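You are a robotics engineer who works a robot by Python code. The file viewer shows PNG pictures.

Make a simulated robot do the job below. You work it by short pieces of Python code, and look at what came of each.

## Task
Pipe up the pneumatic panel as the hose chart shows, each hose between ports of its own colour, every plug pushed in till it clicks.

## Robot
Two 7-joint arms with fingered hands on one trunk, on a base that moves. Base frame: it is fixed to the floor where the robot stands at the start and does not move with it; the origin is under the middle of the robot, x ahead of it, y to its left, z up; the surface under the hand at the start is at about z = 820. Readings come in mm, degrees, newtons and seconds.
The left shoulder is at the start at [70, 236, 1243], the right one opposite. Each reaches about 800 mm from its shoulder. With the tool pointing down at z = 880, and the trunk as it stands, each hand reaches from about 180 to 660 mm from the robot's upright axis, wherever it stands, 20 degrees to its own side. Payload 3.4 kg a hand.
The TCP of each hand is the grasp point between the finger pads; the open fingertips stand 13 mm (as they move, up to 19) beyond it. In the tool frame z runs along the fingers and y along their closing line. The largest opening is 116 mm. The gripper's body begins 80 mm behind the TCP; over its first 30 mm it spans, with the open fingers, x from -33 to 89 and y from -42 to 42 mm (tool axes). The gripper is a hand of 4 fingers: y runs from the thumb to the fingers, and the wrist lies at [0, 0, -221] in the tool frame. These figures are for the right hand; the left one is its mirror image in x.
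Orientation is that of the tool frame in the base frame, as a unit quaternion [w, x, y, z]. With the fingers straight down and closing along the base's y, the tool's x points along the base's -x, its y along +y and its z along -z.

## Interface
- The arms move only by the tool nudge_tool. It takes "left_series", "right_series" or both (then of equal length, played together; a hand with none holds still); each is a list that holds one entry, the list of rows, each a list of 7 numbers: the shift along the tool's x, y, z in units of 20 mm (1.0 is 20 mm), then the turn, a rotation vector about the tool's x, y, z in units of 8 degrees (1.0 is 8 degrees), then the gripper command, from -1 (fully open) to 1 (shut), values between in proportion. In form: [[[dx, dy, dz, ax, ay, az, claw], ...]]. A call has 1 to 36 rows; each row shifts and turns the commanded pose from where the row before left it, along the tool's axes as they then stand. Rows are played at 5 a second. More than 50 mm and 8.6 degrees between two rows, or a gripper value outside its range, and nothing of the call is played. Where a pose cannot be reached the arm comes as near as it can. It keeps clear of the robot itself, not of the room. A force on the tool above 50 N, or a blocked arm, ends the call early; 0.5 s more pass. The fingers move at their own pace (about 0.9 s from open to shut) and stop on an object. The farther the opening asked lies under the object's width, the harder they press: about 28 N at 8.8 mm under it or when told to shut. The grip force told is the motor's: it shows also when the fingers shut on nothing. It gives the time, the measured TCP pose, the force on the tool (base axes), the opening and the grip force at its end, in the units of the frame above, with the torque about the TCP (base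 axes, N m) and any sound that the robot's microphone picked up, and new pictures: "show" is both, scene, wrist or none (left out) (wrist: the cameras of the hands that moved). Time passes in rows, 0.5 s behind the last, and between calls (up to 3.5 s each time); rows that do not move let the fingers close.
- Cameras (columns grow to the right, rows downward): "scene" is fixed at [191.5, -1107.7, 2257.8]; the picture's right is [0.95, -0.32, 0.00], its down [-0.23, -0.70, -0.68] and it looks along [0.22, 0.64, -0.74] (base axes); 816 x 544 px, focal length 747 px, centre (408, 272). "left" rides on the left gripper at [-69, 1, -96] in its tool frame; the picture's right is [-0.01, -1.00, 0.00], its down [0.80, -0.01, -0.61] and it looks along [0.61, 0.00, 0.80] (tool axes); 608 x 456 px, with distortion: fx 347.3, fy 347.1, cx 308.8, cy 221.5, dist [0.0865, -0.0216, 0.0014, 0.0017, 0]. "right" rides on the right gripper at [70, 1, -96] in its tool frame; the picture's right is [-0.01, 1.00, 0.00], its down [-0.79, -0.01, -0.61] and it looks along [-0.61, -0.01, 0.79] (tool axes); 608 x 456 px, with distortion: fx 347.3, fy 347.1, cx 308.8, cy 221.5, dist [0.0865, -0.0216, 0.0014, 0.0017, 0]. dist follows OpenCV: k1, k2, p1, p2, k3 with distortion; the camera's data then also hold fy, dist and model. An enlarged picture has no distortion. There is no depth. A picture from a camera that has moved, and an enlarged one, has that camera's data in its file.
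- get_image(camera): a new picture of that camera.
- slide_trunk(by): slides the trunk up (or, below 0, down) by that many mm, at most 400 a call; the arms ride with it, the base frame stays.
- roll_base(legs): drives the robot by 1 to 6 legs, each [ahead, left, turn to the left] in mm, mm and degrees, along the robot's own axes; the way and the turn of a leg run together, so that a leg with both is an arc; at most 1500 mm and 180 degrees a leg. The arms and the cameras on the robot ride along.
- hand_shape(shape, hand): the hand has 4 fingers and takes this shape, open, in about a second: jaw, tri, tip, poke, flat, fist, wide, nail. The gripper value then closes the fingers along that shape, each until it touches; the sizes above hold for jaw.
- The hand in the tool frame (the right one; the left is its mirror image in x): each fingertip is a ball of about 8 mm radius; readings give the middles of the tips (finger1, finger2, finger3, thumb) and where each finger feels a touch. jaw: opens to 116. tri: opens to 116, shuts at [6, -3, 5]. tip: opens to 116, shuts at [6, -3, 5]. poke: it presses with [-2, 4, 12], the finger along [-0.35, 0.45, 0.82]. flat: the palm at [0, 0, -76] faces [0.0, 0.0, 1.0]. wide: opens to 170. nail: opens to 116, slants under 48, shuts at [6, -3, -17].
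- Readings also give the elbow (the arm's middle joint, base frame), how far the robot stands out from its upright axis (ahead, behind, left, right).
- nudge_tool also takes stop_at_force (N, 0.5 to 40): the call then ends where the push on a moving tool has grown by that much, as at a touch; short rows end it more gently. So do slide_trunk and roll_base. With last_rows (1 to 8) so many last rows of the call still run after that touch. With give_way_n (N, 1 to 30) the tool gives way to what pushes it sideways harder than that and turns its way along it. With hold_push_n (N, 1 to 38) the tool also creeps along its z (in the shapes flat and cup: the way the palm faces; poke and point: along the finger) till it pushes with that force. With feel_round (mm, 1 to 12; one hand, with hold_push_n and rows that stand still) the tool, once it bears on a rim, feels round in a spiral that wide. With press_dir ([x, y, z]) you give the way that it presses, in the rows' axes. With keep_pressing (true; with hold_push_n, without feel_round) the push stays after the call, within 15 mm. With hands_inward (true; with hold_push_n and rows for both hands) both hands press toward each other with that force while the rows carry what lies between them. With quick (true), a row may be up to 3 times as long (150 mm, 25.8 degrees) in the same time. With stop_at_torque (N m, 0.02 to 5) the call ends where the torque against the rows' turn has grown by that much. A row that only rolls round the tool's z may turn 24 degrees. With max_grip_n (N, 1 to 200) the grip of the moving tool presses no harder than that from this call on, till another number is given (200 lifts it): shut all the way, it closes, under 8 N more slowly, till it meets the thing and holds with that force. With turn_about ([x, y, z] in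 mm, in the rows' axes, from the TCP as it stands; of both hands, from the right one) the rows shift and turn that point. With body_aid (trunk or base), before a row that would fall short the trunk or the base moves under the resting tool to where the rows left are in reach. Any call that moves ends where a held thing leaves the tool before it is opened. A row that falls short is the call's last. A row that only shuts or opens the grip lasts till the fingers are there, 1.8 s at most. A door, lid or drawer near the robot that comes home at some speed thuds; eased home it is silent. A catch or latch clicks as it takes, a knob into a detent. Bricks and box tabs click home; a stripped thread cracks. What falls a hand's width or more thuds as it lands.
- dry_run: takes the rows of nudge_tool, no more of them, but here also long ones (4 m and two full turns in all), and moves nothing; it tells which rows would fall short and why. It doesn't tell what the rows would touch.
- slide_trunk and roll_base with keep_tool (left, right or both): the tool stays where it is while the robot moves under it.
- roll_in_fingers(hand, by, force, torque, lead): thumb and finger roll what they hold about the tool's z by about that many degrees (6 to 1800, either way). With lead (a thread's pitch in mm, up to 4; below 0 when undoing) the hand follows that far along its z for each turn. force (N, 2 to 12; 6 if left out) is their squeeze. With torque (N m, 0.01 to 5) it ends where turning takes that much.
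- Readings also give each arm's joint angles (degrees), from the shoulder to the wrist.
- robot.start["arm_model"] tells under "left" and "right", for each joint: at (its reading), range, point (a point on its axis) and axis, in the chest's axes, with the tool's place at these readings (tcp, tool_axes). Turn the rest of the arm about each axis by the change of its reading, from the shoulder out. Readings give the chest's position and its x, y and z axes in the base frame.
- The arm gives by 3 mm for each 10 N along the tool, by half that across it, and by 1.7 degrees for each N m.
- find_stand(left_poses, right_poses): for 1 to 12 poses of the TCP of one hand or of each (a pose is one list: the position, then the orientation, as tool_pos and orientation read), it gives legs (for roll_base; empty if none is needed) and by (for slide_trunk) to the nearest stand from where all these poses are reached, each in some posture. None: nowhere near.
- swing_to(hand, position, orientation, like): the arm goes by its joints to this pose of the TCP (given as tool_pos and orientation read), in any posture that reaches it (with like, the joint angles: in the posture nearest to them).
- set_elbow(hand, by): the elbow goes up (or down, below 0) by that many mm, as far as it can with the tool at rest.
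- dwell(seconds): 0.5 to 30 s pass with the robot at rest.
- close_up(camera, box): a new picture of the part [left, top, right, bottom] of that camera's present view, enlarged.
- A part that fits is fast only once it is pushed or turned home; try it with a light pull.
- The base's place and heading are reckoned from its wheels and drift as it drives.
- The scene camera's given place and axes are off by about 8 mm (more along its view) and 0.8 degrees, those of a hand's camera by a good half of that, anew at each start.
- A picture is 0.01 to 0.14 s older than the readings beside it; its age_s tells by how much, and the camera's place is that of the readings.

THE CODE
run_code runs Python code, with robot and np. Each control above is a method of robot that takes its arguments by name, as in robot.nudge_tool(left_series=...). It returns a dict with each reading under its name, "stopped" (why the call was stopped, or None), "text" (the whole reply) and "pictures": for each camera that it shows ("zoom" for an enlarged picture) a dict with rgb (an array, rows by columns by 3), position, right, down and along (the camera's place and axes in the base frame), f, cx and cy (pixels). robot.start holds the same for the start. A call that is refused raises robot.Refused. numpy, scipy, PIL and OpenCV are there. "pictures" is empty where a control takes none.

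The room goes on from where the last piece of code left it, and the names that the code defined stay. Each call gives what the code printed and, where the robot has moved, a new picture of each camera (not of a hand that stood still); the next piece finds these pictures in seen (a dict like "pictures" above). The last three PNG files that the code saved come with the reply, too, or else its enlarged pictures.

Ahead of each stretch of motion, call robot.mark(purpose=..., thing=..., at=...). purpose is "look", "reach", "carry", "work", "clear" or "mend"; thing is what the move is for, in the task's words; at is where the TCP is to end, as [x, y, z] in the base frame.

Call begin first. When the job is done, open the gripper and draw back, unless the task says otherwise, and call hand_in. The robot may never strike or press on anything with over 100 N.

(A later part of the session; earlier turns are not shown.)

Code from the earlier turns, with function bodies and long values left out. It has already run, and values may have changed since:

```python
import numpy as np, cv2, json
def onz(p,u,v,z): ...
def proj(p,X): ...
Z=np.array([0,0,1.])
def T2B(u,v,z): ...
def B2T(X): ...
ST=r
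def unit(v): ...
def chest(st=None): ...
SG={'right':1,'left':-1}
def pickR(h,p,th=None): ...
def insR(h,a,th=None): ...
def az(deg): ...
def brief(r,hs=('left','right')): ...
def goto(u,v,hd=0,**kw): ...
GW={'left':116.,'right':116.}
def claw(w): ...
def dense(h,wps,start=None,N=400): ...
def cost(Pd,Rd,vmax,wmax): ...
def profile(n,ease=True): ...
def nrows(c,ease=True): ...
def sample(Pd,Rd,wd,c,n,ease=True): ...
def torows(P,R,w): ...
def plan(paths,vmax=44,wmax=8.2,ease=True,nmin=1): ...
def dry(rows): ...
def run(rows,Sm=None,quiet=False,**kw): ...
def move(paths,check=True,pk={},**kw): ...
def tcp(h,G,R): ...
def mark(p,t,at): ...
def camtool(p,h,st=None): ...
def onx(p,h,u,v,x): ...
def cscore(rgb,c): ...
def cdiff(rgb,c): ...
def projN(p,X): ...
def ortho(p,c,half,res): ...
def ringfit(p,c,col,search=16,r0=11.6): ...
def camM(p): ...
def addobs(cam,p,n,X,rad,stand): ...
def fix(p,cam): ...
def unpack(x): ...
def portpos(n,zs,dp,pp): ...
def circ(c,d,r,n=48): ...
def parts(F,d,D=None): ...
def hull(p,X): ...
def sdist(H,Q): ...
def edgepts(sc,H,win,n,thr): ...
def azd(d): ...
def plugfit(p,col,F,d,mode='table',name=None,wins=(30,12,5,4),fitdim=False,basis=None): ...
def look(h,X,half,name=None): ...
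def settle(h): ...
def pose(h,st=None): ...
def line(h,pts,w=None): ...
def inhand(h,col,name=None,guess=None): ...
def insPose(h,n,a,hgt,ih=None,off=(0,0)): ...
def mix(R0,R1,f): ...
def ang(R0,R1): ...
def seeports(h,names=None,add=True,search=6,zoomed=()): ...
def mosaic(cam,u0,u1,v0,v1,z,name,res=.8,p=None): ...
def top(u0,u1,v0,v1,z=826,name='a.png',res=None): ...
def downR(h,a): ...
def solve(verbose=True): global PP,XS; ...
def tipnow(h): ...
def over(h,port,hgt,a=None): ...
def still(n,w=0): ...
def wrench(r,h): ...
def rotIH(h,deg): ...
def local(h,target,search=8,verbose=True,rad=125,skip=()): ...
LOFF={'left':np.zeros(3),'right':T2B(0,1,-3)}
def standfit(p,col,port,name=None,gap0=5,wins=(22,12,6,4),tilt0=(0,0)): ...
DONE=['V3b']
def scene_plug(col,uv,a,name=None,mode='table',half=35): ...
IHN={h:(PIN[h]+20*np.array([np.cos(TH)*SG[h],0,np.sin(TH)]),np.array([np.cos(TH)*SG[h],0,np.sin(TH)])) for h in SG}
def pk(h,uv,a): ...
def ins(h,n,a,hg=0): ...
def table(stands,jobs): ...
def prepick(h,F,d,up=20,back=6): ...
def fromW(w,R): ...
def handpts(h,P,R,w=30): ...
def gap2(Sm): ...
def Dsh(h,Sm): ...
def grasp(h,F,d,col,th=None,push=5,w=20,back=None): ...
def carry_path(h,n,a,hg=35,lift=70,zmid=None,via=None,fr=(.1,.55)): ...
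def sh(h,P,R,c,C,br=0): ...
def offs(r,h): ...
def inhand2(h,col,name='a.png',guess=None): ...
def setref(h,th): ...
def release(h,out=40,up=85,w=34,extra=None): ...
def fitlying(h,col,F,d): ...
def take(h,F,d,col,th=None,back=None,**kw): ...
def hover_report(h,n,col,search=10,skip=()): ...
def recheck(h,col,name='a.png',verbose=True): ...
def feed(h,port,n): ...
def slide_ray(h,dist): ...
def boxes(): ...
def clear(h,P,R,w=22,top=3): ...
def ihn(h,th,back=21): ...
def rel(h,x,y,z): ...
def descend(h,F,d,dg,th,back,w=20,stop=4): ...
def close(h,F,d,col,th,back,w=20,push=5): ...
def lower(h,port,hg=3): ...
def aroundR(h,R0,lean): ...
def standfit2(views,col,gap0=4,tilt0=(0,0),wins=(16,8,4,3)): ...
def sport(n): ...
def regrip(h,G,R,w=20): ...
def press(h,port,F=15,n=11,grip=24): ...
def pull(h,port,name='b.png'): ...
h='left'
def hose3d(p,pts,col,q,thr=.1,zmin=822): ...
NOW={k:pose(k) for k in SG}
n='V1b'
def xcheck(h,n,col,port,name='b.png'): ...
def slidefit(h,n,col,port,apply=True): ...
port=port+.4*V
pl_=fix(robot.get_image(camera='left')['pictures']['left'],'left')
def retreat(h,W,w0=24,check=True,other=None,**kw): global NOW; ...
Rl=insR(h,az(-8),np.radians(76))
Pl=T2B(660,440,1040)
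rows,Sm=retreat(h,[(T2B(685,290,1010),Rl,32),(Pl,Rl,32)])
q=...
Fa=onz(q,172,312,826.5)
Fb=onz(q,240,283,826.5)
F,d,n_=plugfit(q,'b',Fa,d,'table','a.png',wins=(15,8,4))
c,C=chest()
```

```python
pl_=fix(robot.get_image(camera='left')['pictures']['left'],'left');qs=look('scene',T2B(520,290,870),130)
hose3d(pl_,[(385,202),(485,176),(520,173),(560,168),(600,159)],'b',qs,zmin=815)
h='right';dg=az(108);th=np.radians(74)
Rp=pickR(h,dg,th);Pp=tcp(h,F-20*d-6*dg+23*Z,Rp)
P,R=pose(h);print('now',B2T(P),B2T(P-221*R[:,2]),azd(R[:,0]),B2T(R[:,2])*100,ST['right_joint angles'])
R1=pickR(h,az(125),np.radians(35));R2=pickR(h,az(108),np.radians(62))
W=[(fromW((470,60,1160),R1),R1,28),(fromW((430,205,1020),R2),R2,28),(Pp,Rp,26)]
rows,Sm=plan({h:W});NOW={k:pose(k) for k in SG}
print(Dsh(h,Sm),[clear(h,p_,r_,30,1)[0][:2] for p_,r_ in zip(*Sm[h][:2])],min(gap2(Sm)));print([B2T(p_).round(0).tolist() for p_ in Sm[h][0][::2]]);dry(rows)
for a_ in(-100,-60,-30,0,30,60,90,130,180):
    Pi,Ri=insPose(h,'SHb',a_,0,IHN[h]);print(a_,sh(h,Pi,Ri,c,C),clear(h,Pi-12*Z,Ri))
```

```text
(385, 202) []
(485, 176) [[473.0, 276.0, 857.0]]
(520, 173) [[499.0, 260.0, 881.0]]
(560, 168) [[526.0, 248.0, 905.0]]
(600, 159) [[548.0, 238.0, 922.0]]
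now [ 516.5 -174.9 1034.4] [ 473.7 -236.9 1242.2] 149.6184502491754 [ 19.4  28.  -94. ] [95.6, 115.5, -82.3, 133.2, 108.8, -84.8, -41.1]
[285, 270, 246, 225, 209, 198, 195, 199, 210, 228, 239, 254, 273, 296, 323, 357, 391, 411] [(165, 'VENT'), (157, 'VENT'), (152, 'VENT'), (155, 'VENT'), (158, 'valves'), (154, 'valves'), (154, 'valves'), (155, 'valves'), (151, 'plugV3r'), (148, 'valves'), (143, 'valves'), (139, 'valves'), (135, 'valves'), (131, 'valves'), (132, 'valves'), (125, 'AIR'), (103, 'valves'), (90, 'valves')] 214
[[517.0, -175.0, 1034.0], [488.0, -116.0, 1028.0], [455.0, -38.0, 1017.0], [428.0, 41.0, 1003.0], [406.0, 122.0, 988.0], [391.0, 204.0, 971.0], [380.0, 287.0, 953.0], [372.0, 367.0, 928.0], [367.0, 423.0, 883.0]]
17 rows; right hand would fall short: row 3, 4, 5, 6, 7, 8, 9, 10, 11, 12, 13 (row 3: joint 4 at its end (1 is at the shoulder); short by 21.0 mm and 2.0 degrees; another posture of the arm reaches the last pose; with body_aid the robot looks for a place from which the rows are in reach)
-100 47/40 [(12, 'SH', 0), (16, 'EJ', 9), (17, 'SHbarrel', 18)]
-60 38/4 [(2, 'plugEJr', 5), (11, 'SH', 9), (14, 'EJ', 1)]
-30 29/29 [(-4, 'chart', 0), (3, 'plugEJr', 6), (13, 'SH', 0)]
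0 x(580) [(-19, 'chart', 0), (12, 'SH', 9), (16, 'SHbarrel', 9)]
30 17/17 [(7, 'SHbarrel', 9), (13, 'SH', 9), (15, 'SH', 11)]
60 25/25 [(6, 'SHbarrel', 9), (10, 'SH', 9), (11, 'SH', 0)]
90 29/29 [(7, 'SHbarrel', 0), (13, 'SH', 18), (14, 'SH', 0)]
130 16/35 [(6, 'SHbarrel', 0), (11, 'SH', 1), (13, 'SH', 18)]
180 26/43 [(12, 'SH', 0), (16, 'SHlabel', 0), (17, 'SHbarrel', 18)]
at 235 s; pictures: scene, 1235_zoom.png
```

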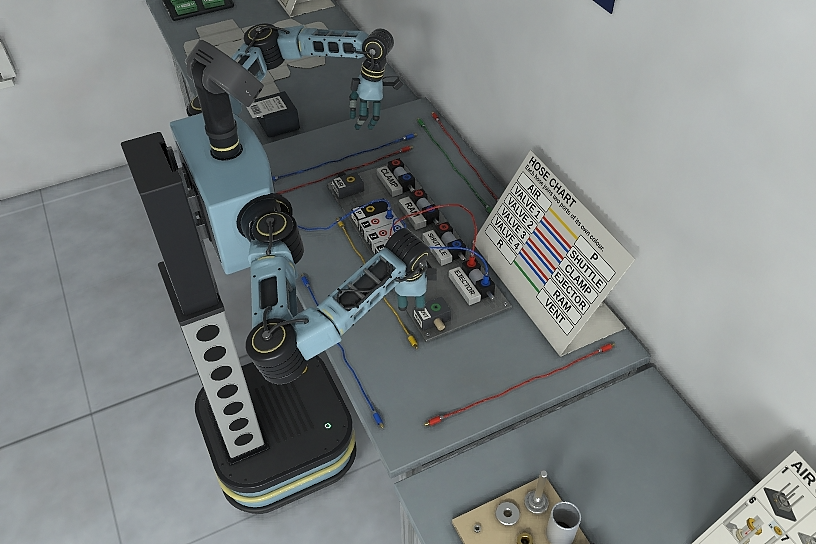

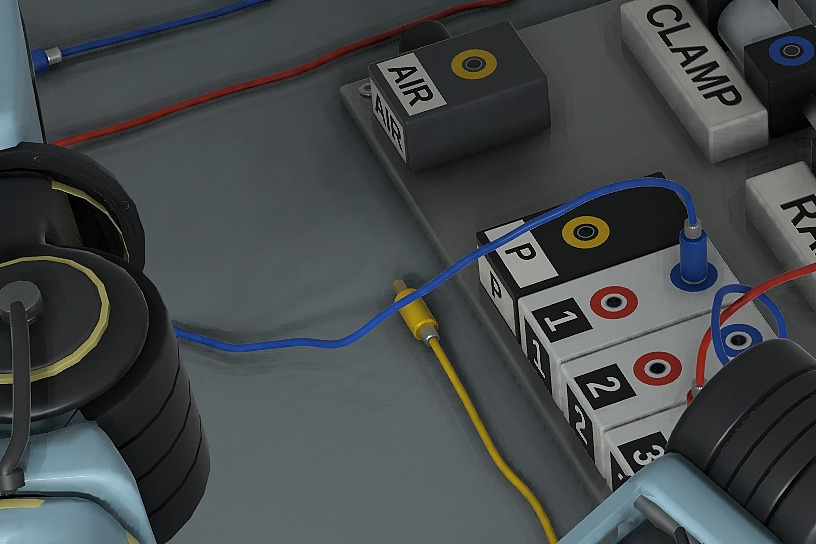

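```python
R0_=pickR(h,az(135),np.radians(24));R1=pickR(h,az(120),np.radians(42));R2=pickR(h,az(108),np.radians(64))
W=[(fromW((550,-70,1200),R0_),R0_,28),(fromW((520,110,1110),R1),R1,28),(fromW((440,210,1005),R2),R2,28),(Pp,Rp,26)]
rows,Sm=plan({h:W})
print(Dsh(h,Sm),[clear(h,p_,r_,30,1)[0][:2] for p_,r_ in zip(*Sm[h][:2])],min(gap2(Sm)));print([B2T(p_).round(0).tolist() for p_ in Sm[h][0][::2]])
if dry(rows):
    mark('reach','blue hose plug (other end)',Pp);r=run(rows,Sm);F,d=fitlying(h,'b',F,d)
```

```text
[285, 278, 270, 269, 275, 280, 277, 278, 282, 289, 298, 308, 316, 325, 339, 363, 393, 411] [(165, 'VENT'), (154, 'VENT'), (141, 'VENT'), (134, 'VENT'), (129, 'valves'), (115, 'valves'), (109, 'valves'), (100, 'plugV3r'), (91, 'plugV3r'), (92, 'plugV3r'), (92, 'valves'), (87, 'valves'), (88, 'valves'), (95, 'valves'), (112, 'valves'), (116, 'AIR'), (101, 'valves'), (90, 'valves')] 189
[[517.0, -175.0, 1034.0], [506.0, -115.0, 1022.0], [491.0, -35.0, 1004.0], [478.0, 47.0, 987.0], [466.0, 130.0, 969.0], [452.0, 212.0, 952.0], [428.0, 292.0, 936.0], [392.0, 367.0, 920.0], [369.0, 424.0, 883.0]]
17 rows; every row is in reach
t 239.5 stopped: None
  right T [365.  431.6 868.4] F [-0.9, -0.5, 0.2] M [0.0, 0.01, -0.01] w 26.8 g 0.1 q [56.6, 7.7, -112.4, 102.9, 74.4, -1.5, 65.7]
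  * right joints allow a turn about the tool's z of : [130.0, -360.0]
  err right [-1.5  0.3 -1.3] 0.1
  table [359.4 457.9 826.5] 117.3 (97, 26)
  free5 [359.3 458.  826.5] 117.5 pitch 2.2 (97, 33)
  free  [359.4 457.8 826.5] 117.2 (97, 27)
at 239 s; pictures: scene, right, a.png
```

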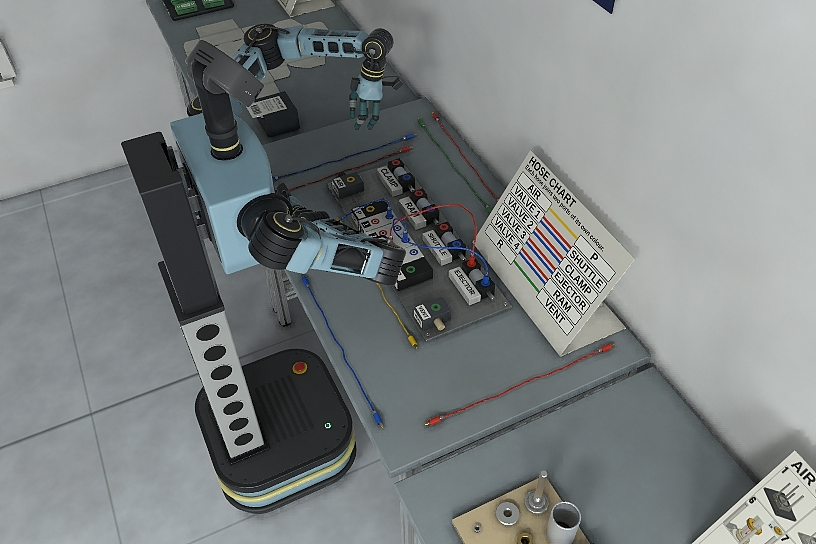

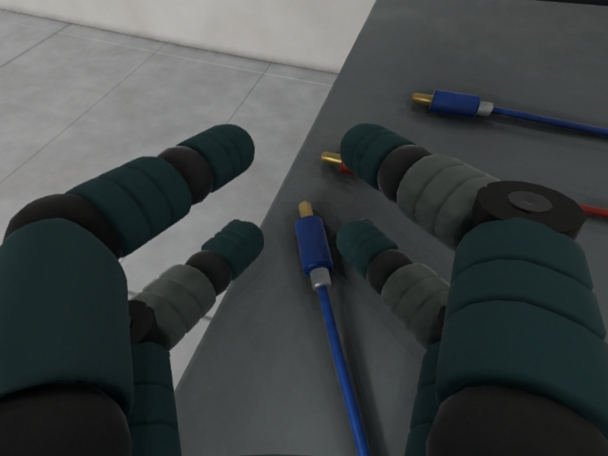

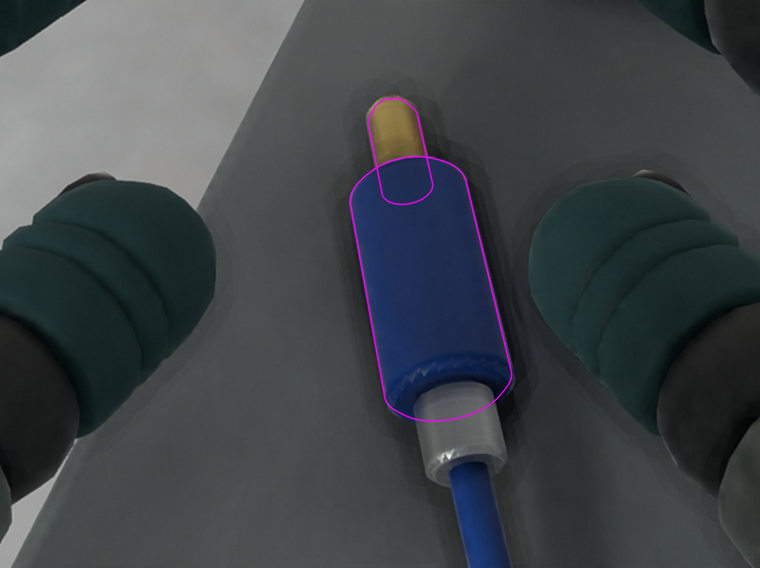

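```python
dg=az(111);r=descend(h,F,d,dg,th,20)
q=look(h,F-13*d,30);F2,d2,n_=plugfit(q,'b',F,d,'table',None,wins=(15,8,4));print('moved',B2T(F2-F),azd(d2))
r=close(h,F,d,'b',th,20)
```

```text
pinch err [-0.9  1.  -1.2] [0.4, 1.1, -0.3] [-0.01, 0.02, 0.02] None None
moved [-0.8  0.3  0. ] 117.59554241788989
t 243.3 stopped: None
  right T [368.6 439.3 846.7] F [-0.4, -1.6, 4.6] M [-0.01, 0.11, 0.0] w 0.0 g 12.3 q [72.9, -5.7, -129.7, 95.6, 78.0, 18.0, 79.0]
  * left_mean force : [-0.06, -0.02, 0.02]
  * right_mean force : [-0.37, -0.67, 5.32]
  * right_touch : [None, [-19.1, 5.4, 4.9], [-20.3, -9.0, 7.9], None]
  * right joints allow a turn about the tool's z of : [90.0, -360.0]
  touch offset -0.7 -> axis offset -1.7 (toward camera +), z 6.4, sep 12.1
  pinch [366.7 438.5 826.9] behind by lying fit 20.6, above axis 0.4 [[18.4, 7.3, 4.3], [-19.5, 10.9, 4.7], [-18.9, -13.3, 6.2], [17.6, -2.6, 3.8]]
in hand F [-13.8  -1.3  25.5] theta 72.2 yaw -0.7 pinch behind 21.1 off-axis [ 1.3  1.  -0.4] (56, 31)
  ref [-14.2  -1.3  26. ] theta 73.1 offset -1.5 behind 21.5
at 243 s; pictures: scene, right, a.png
```

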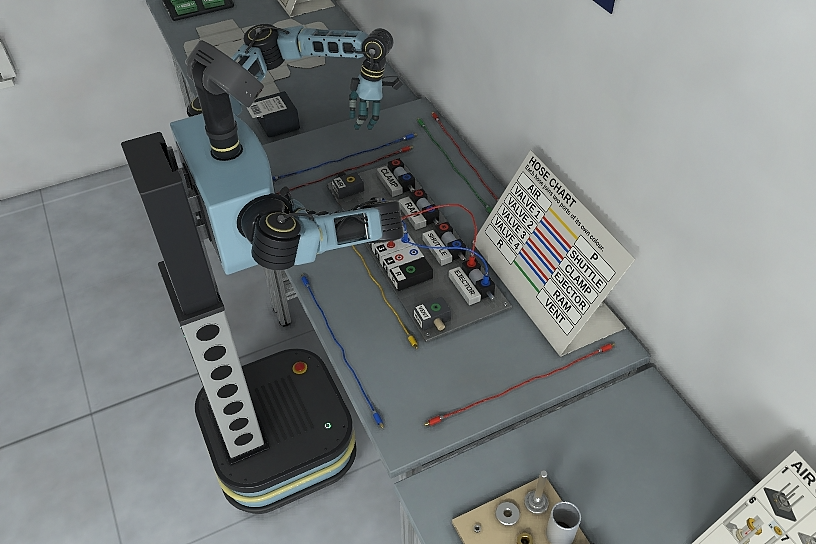

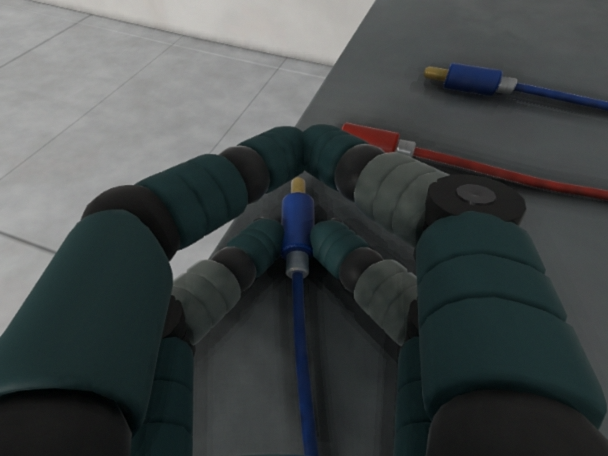

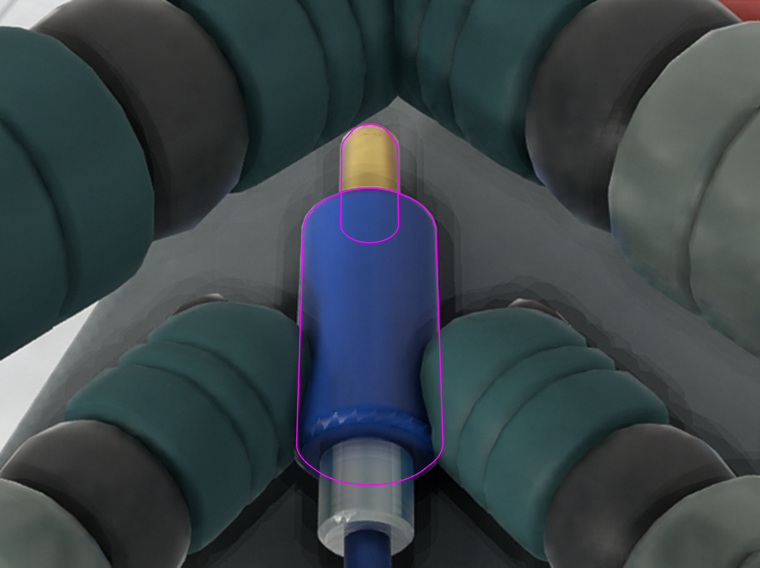

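```python
n='SHb';print(ST['right_elbow'],B2T(np.array(ST['right_elbow'])))
P0,R0=pose(h);Pi,Ri=insPose(h,n,195,40);Pi=Pi+LOFF[h]
R1=pickR(h,az(114),np.radians(62));R2=pickR(h,az(135),np.radians(38));R3=pickR(h,az(175),np.radians(5))
W=[(P0+T2B(10,-12,60),mix(R0,R1,.6)),(T2B(455,315,985),R2),(T2B(585,150,1050),R3),(Pi+T2B(-35,12,85),mix(R3,Ri,.85)),(Pi,Ri)]
rows,Sm=plan({h:W},vmax=40,wmax=7.5);NOW={k:pose(k) for k in SG}
print(Dsh(h,Sm),[clear(h,p_,r_,14,1)[0][:2] for p_,r_ in zip(*Sm[h][:2])],min(gap2(Sm)));print([B2T(p_).round(0).tolist() for p_ in Sm[h][0][::2]])
ok=dry(rows)
```

```text
[517.5, 75.1, 1086.0] [ 522.8    8.7 1086. ]
[432, 416, 389, 379, 375, 375, 379, 385, 388, 390, 392, 394, 395, 395, 394, 390, 391, 393, 396, 403, 407, 409] [(71, 'valves'), (80, 'valves'), (110, 'valves'), (119, 'AIR'), (119, 'AIR'), (124, 'AIR'), (124, 'valves'), (123, 'valves'), (124, 'valves'), (130, 'valves'), (138, 'valves'), (137, 'plugV3r'), (130, 'plugV3r'), (128, 'plugV3r'), (130, 'plugV3r'), (129, 'plugV3b'), (124, 'plugV3b'), (119, 'plugV3b'), (114, 'plugV3b'), (85, 'plugEJr'), (61, 'plugEJr'), (50, 'plugEJr')] 132
[[367.0, 439.0, 847.0], [376.0, 427.0, 905.0], [402.0, 391.0, 946.0], [438.0, 339.0, 974.0], [473.0, 291.0, 998.0], [506.0, 244.0, 1023.0], [542.0, 197.0, 1042.0], [587.0, 148.0, 1050.0], [646.0, 98.0, 1043.0], [704.0, 62.0, 1019.0], [729.0, 53.0, 956.0]]
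21 rows; every row is in reach
at 243 s; pictures: scene
```

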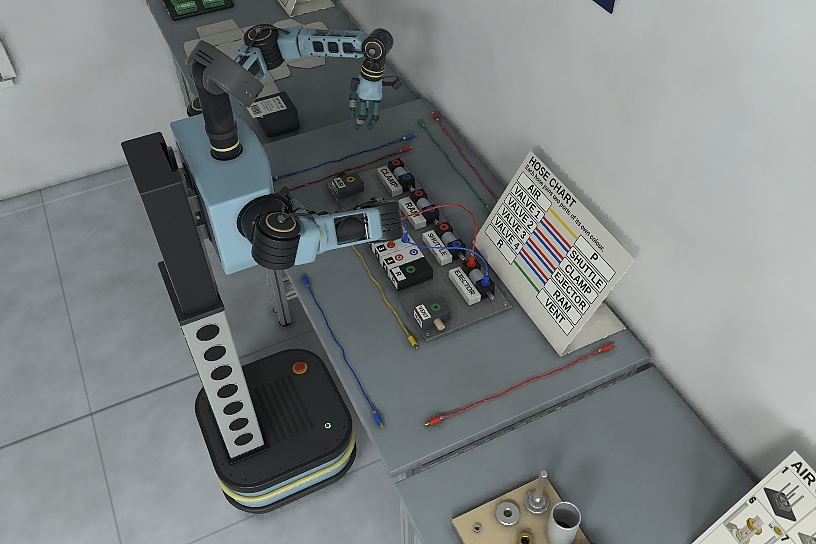

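```python
mark('carry','blue hose plug to SHUTTLE',Pi);r=run(rows,Sm);offs(r,h)
port=hover_report(h,n,'b');q=look('scene',T2B(690,120,930),150,'b.png')
```

```text
t 248.3 stopped: None
  right T [731.8  50.5 941.7] F [0.8, -0.3, -0.7] M [-0.02, -0.02, 0.0] w 0.0 g 11.7 q [94.0, 44.0, -100.2, 103.3, 78.7, -69.4, -43.0]
  * right_touch : [None, [-19.7, 6.0, 4.9], [-18.6, -6.7, 6.0], None]
  * right joints allow a turn about the tool's z of : [220.0, -130.0]
  err right [ 1.3 -1.9  0.8] 0.3
  touch offset -0.1 -> axis offset -0.3 (toward camera +), z 5.5, sep 11.3
  recheck: pitch -0.8 lateral 0.7 yaw 1.7 axial -1.4 61 31
  local shift [-3.3 -5.5  2.9] rot [0.  0.  0.2] [('RAMb', 72, 0.1, 11.56), ('SHr', 58, 0.2, 11.52), ('SHb', 44, 0.5, 11.43)]
  port - tip [ -2.3  -5.3 -37.8] dir [  -1.7    2.2 -100. ]
at 249 s; pictures: scene, right, a.png, b.png
```

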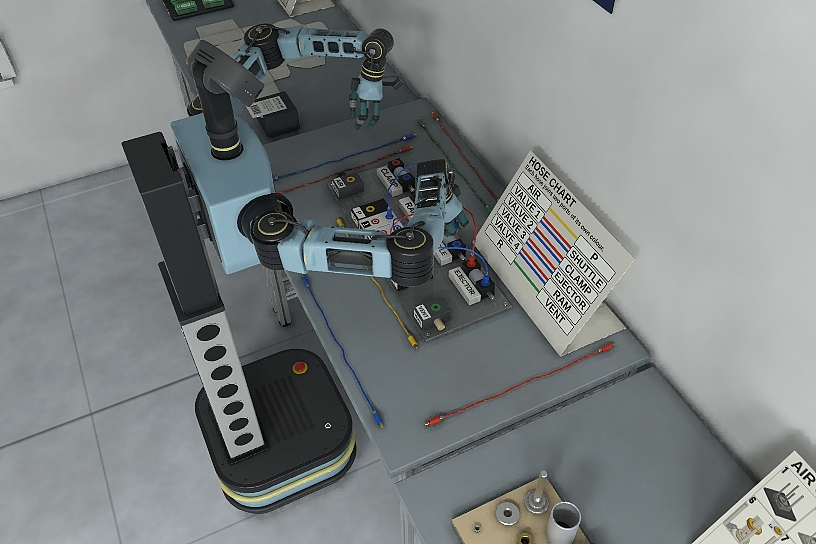

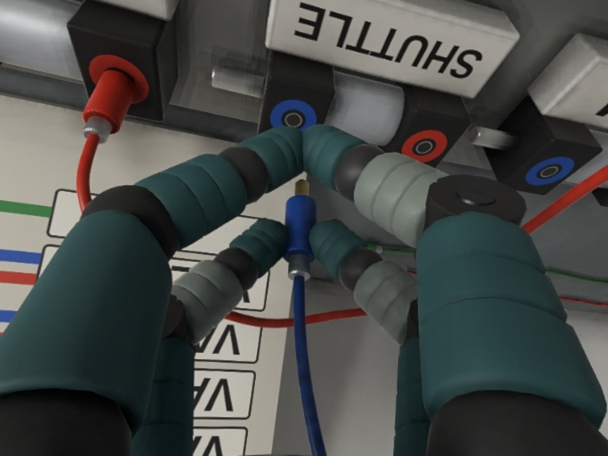

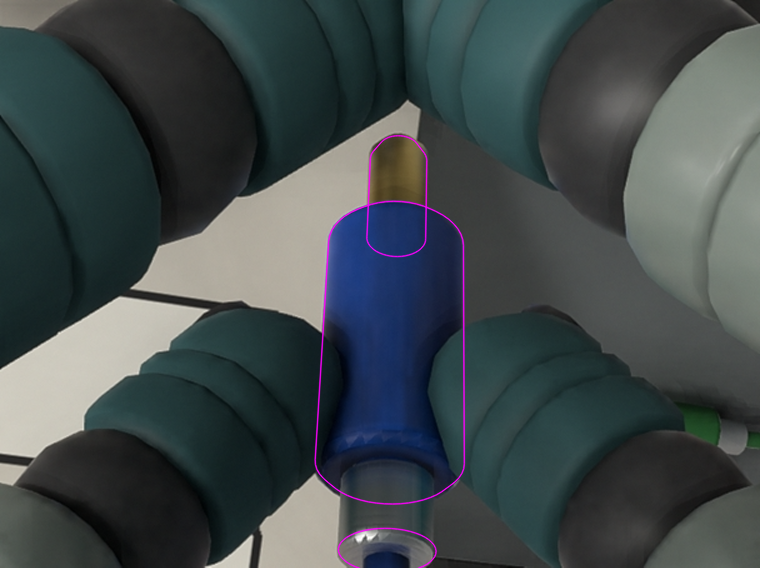

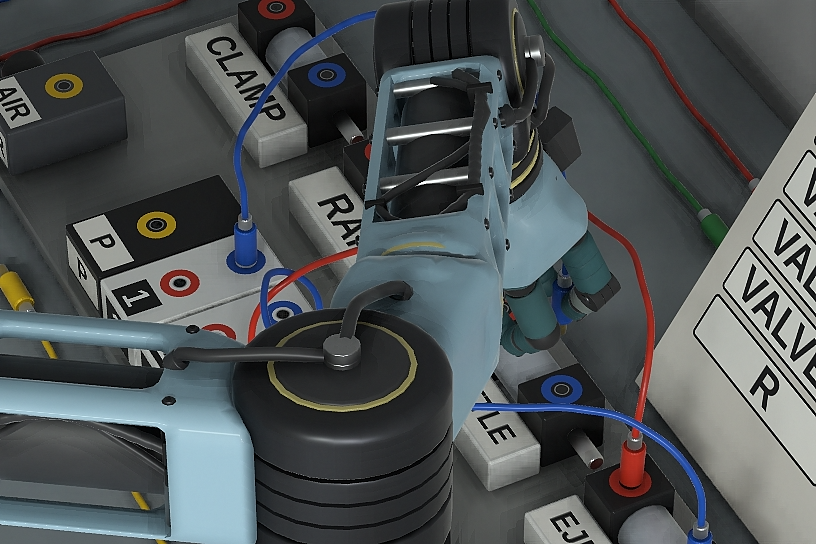

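```python
slide_ray(h,-3.)
r=lower(h,port,5);slidefit(h,n,'b',port,apply=False)
```

```text
err right [-0.8  0.4  1. ] 0.2
  port - tip [ 0.8 -0.4 -6.1] [0.2, 0.1, -0.1]
  slide 1.0 (range -0.5..2.5)
at 251 s; pictures: scene, right, b.png, a.png
```

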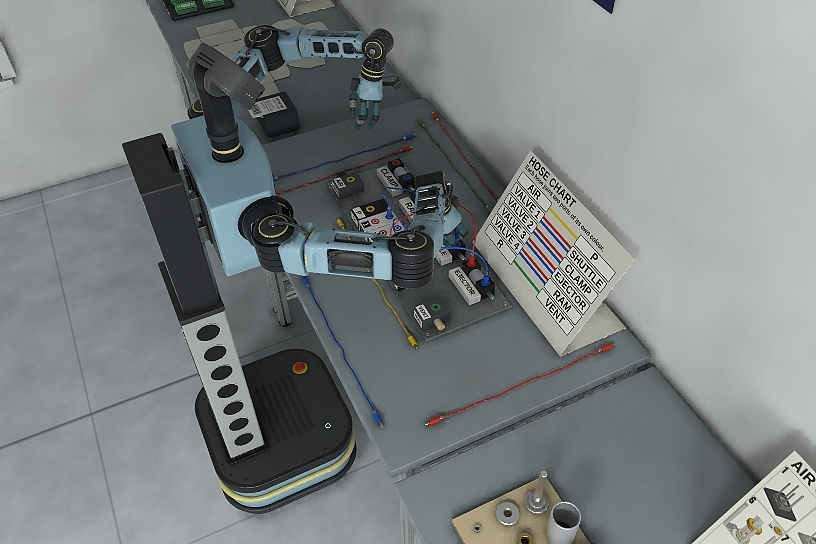

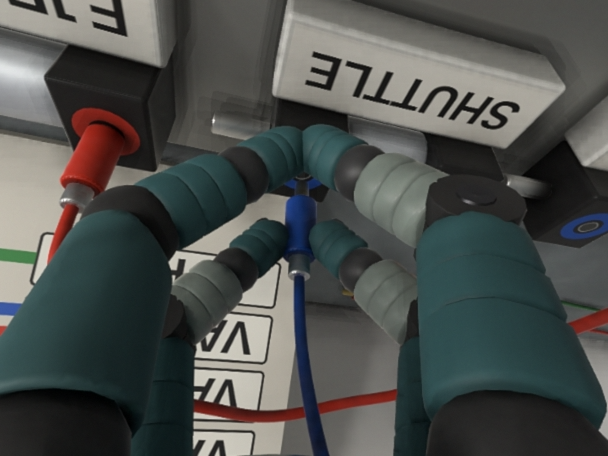

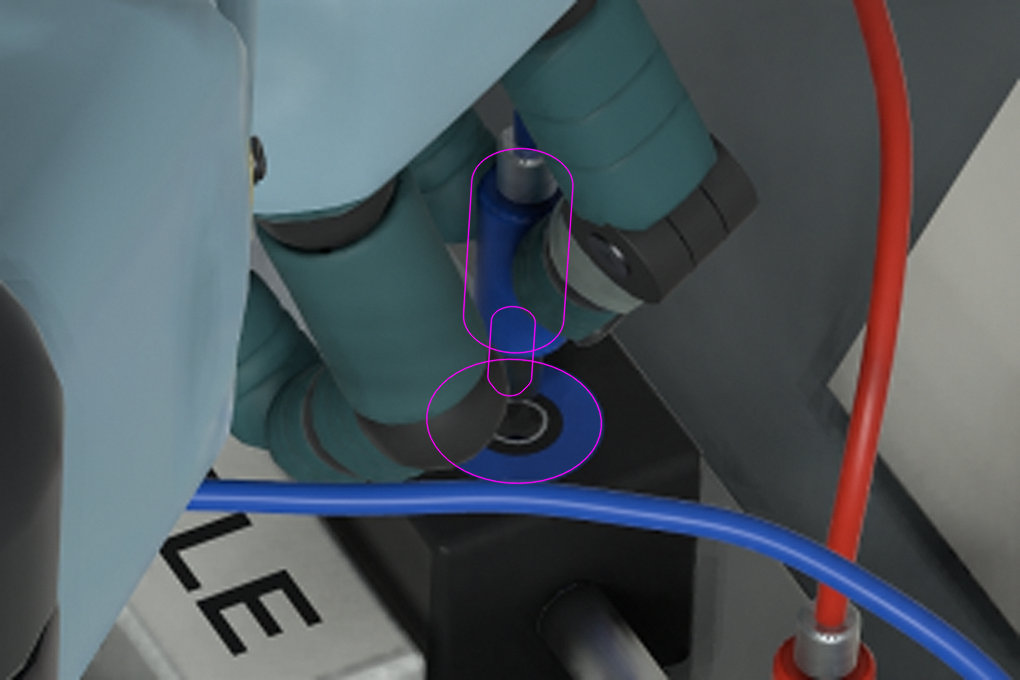

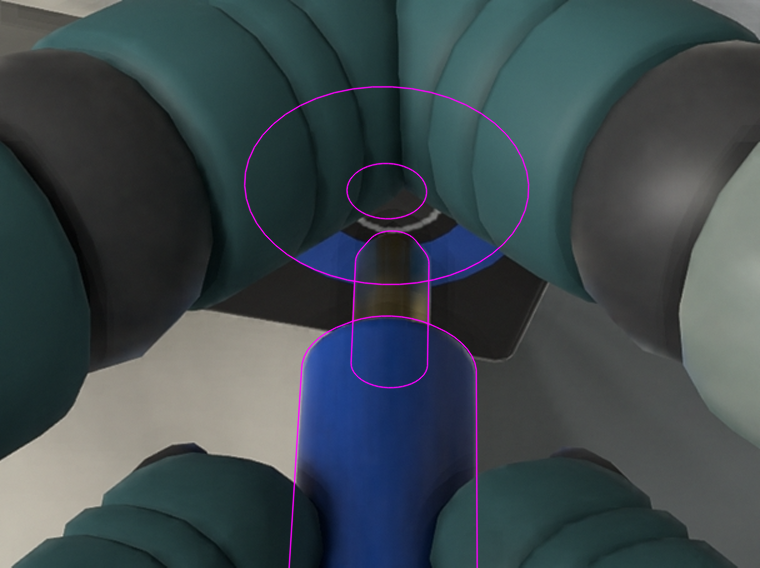

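```python
slide_ray(h,1.)
pr_=robot.get_image(camera=h)['pictures'][h];port=port+.8*pr_['right']
r,dep=feed(h,port,n);xcheck(h,n,'b',port)
```

```text
t 252.8 stopped: None
  right T [732.2  47.6 895.9] F [-1.3, -1.0, 4.7] M [0.02, -0.1, -0.01] w 0.0 g 20.0 q [92.5, 42.4, -105.5, 102.4, 74.1, -64.9, -40.5]
  * right_touch : [None, [-20.2, 6.4, 5.3], [-19.4, -6.2, 5.9], None]
  * right joints allow a turn about the tool's z of : [220.0, -130.0]
  touch offset -0.8 -> axis offset -1.8 (toward camera +), z 5.6, sep 11.2
  tip - port [ 1.4 -0.1 -7.5]
at 253 s; pictures: scene, right, b.png, a.png
```

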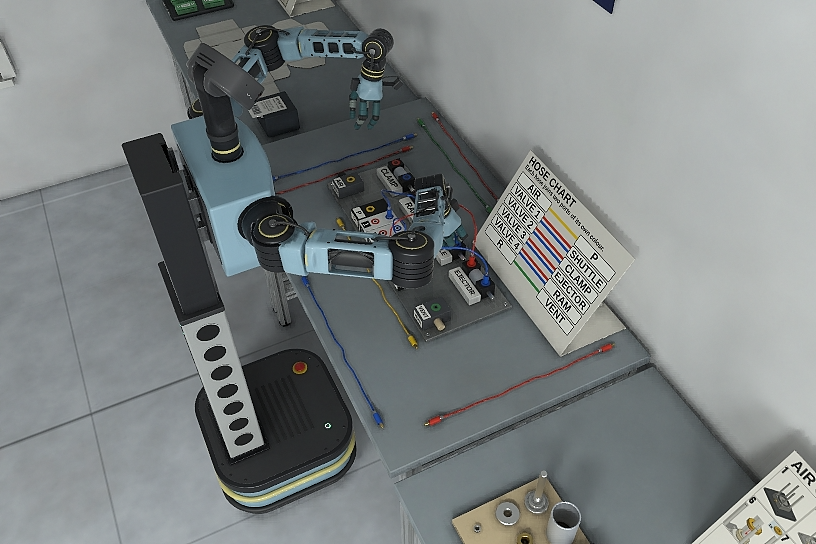

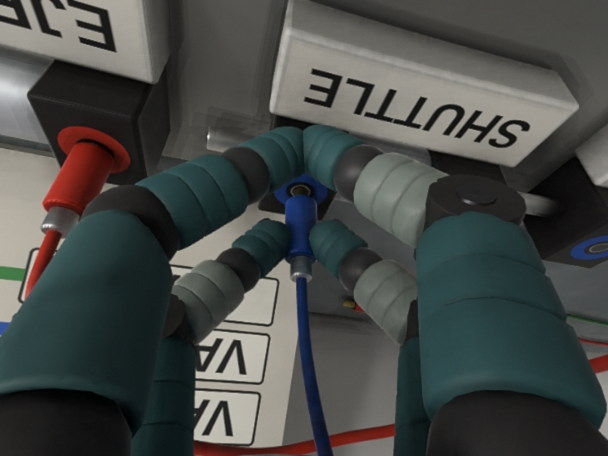

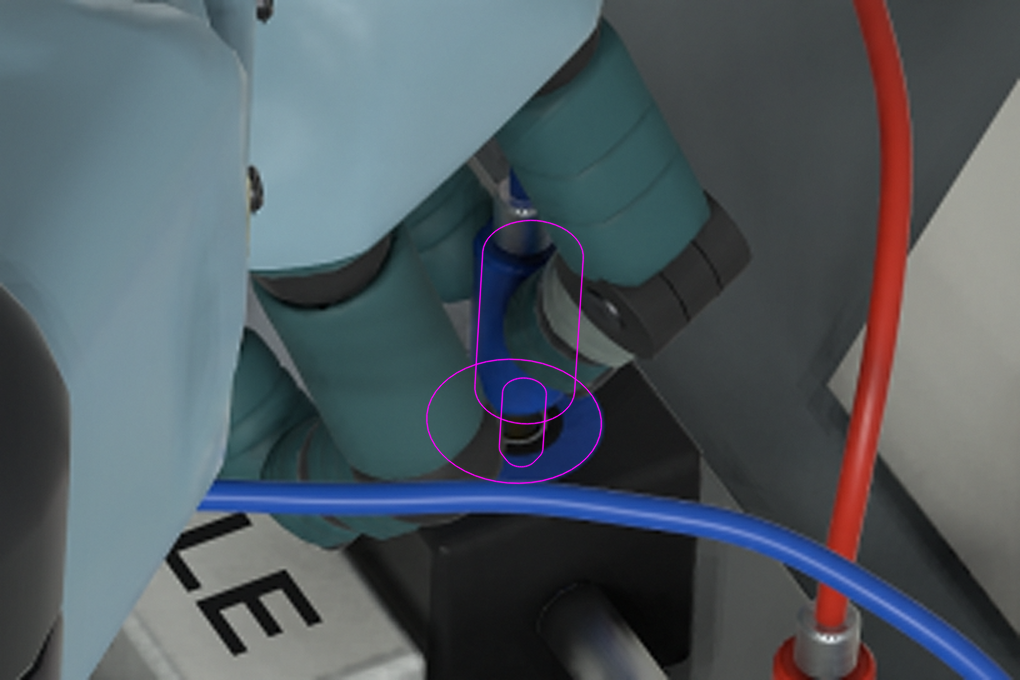

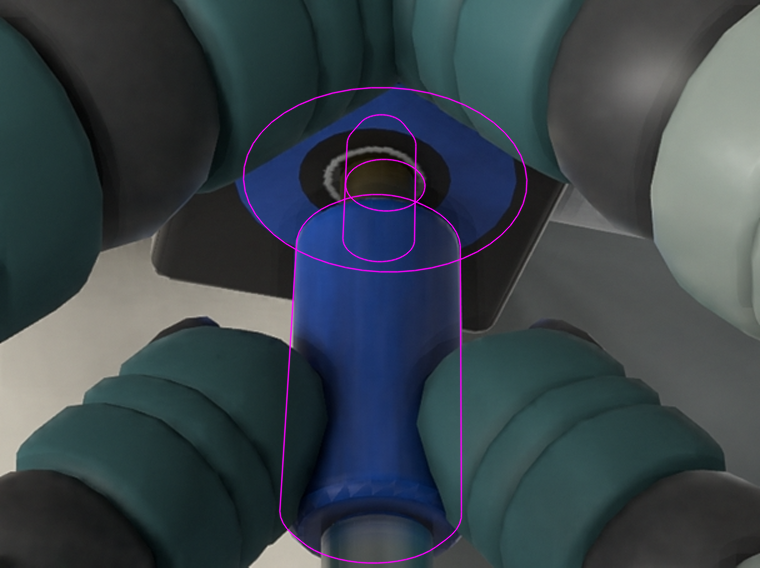

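```python
r=press(h,port)
if r.get('heard'): r=pull(h,port)
```

```text
t 255.4 stopped: None
  right T [732.8  48.4 889.2] F [-1.4, -2.6, 10.5] M [0.04, -0.21, -0.03] w 0.0 g 24.0 q [91.6, 42.1, -105.7, 101.9, 73.1, -63.9, -40.2]
  * left_mean force : [-0.04, -0.07, -0.07]
  * right_mean force : [-1.05, -2.34, 10.34]
  * right_touch : [None, [-20.4, 5.9, 4.8], [-18.7, -5.7, 4.9], None]
  * right joints allow a turn about the tool's z of : [220.0, -130.0]
  * heard : snap
  touch offset -0.5 -> axis offset -1.2 (toward camera +), z 4.8, sep 11.1
  tip - port [  2.    0.2 -13.9]
  pull: [-1.04, -1.4, -3.29] [-2.2, -1.1, -6.3] None tip - port [ 2.7 -0.3 -9.9]
at 257 s; pictures: scene, right, a.png, b.png
```

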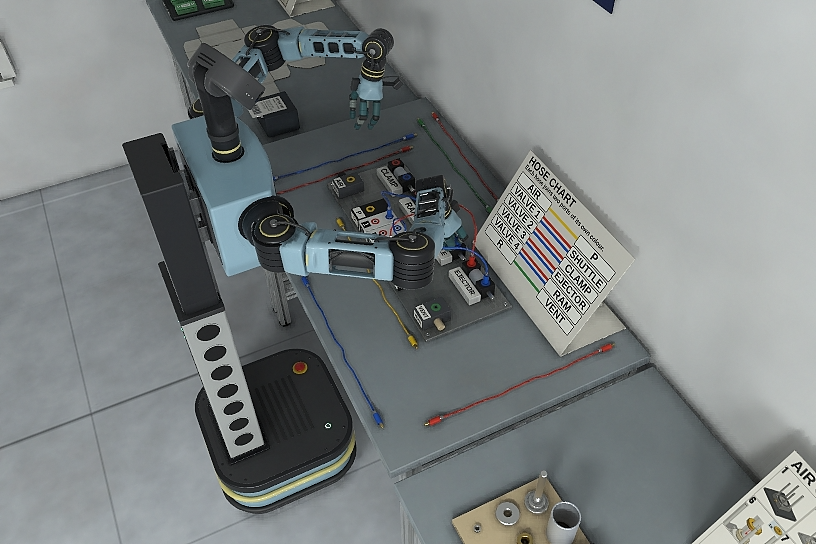

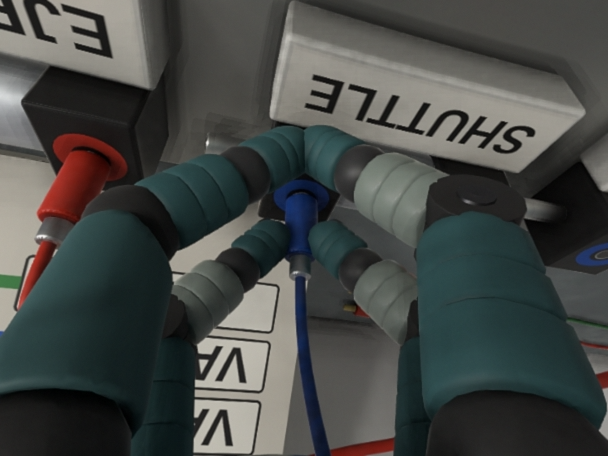

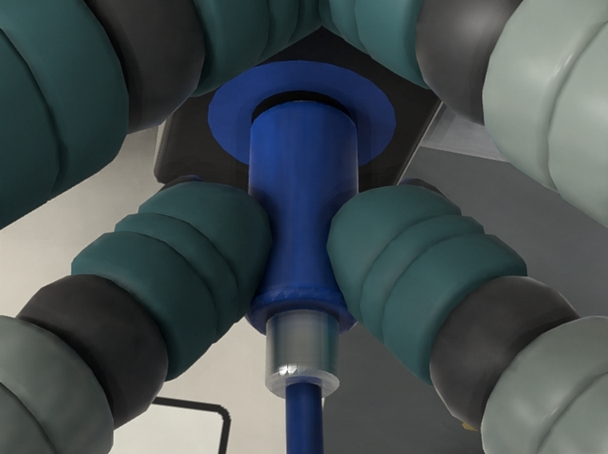

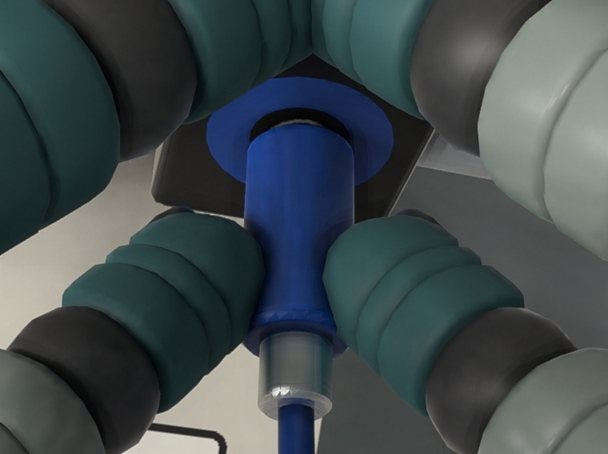

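```python
r=press(h,port,n=9)
```

```text
t 259.1 stopped: None
  right T [733.7  48.3 887. ] F [-5.3, -4.6, 15.7] M [0.08, -0.28, -0.04] w 0.0 g 23.3 q [90.8, 42.4, -105.3, 102.0, 72.0, -63.6, -39.9]
  * left_mean force : [-0.04, 0.06, -0.09]
  * right_mean force : [-3.25, -3.62, 11.62]
  * right_touch : [None, [-20.1, 6.0, 4.8], [-18.4, -6.9, 4.6], None]
  * right joints allow a turn about the tool's z of : [220.0, -130.0]
  touch offset -0.2 -> axis offset -0.7 (toward camera +), z 4.7, sep 10.3
  tip - port [  2.6   1.1 -13.3]
at 259 s; pictures: scene, right, a.png
```

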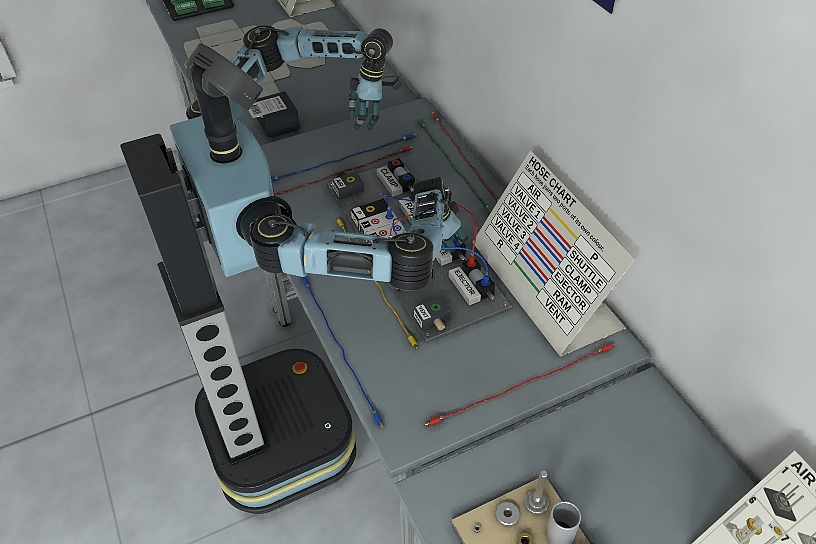

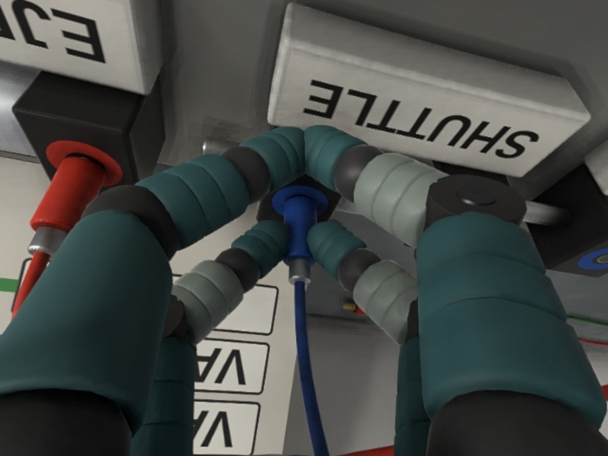

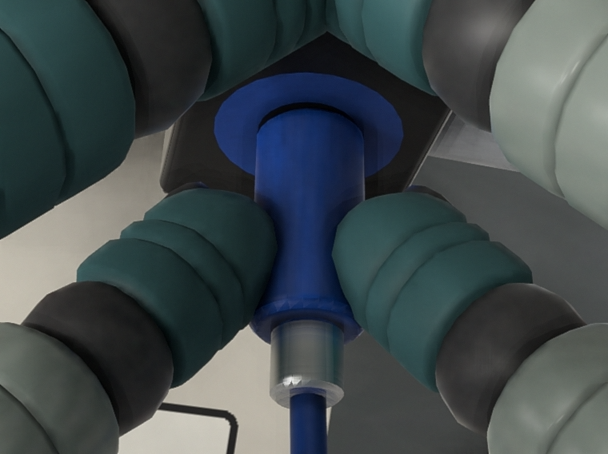

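```python
DONE.append(n)
def press(h,port,F=15,n=14,grip=24,k=.1):
    P,R=pose(h);a=unit(R[:,0]*SG[h]*[1,1,0]);lean=np.arccos(-R[2,2])
    pd=[float(x) for x in R.T@unit(-Z-a*k*lean)]
    r=run({h:still(n)},hold_push_n=F,press_dir=pd,max_grip_n=grip);offs(r,h)
    print('  tip - port',B2T(tipnow(h)[0]-port));look(h,port+15*Z,26,'a.png');return r
F,d=scene_plug('b',(363,148),89,'a.png')
jobs={'R B4a':pk('right',(363,140),89),'R V4b0':ins('right','V4b',0),'R V4b25':ins('right','V4b',25),'L B4b':pk('left',(436,-188),-108),'L RAMb-35':ins('left','RAMb',-35),'L RAMb0':ins('left','RAMb',0),'L RAMb-60':ins('left','RAMb',-60)}
table([(200,190,0,1183),(200,100,0,1183),(200,20,0,1183),(240,100,0,1183),(240,20,0,1183),(200,-40,0,1183),(240,-40,0,1183),(220,0,-15,1183),(220,0,15,1183)],jobs)
```

```text
scene plug [362.4 162.4 826.5] az 89.3 dz 0.00 (82, 1)
                           R B4a    R V4b0   R V4b25     L B4b L RAMb-35   L RAMb0 L RAMb-60
(200, 190, 0, 1183)        12/12     32/30     28/28    x(546)    x(613)    x(608)    x(601)
(200, 100, 0, 1183)        13/13     32/28     27/27     17/22    x(580)    x(582)     21/21
(200, 20, 0, 1183)         19/19     17/17       9/9     27/39     25/25     23/23     26/26
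(240, 100, 0, 1183)        11/11     36/21     30/30     19/23     24/24     27/27     26/26
(240, 20, 0, 1183)         17/17     23/19     16/16     30/40     27/27     28/28     28/28
(200, -40, 0, 1183)        27/27    x(577)    x(593)     31/40     24/24     24/24     27/27
(240, -40, 0, 1183)        25/25       8/8    x(564)     27/34     28/28     28/28     26/26
(220, 0, -15, 1183)        26/26    x(595)    x(608)     31/31     25/25     27/27     27/27
(220, 0, 15, 1183)         16/16     36/17     31/31     21/29    x(602)    x(612)    x(581)
at 259 s; pictures: a.png
```

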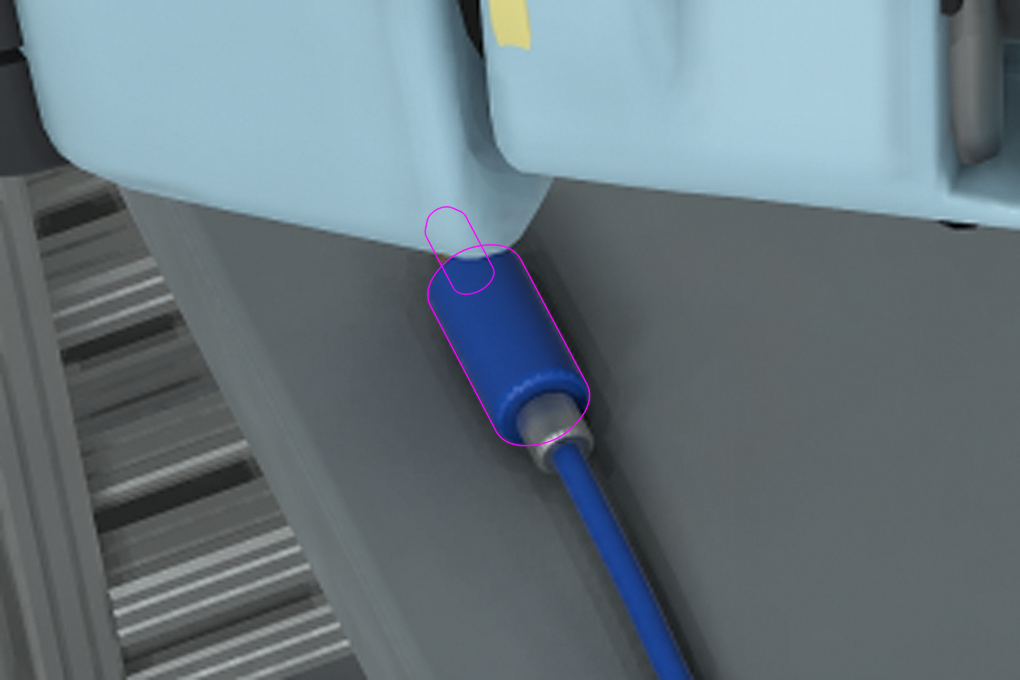

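```python
P,R=pose(h);Re=pickR(h,az(150),np.radians(20));Pe=T2B(620,50,1055)
rows,Sm=retreat(h,[(T2B(690,42,1025),mix(R,Re,.25),32),(Pe,Re,30)])
if dry(rows):
    mark('clear','blue hose plug at SHUTTLE',Pe);r=run(rows,Sm)
q=look('scene',T2B(690,120,930),170,'a.png')
```

```text
right D 378 430 clear [(77, 'plugSHb'), (112, 'plugSHb')]
gap 262
12 rows; every row is in reach
t 262.7 stopped: None
  right T [ 620.3   50.1 1047.9] F [0.1, -0.2, 0.1] M [-0.03, -0.01, -0.04] w 30.3 g 0.1 q [104.4, 43.8, -94.4, 96.6, 121.5, -96.9, -5.0]
  * right joints allow a turn about the tool's z of : [200.0, -170.0]
  err right [ 0.8  1.  -5.7] 1.0
at 263 s; pictures: scene, right, a.png
```

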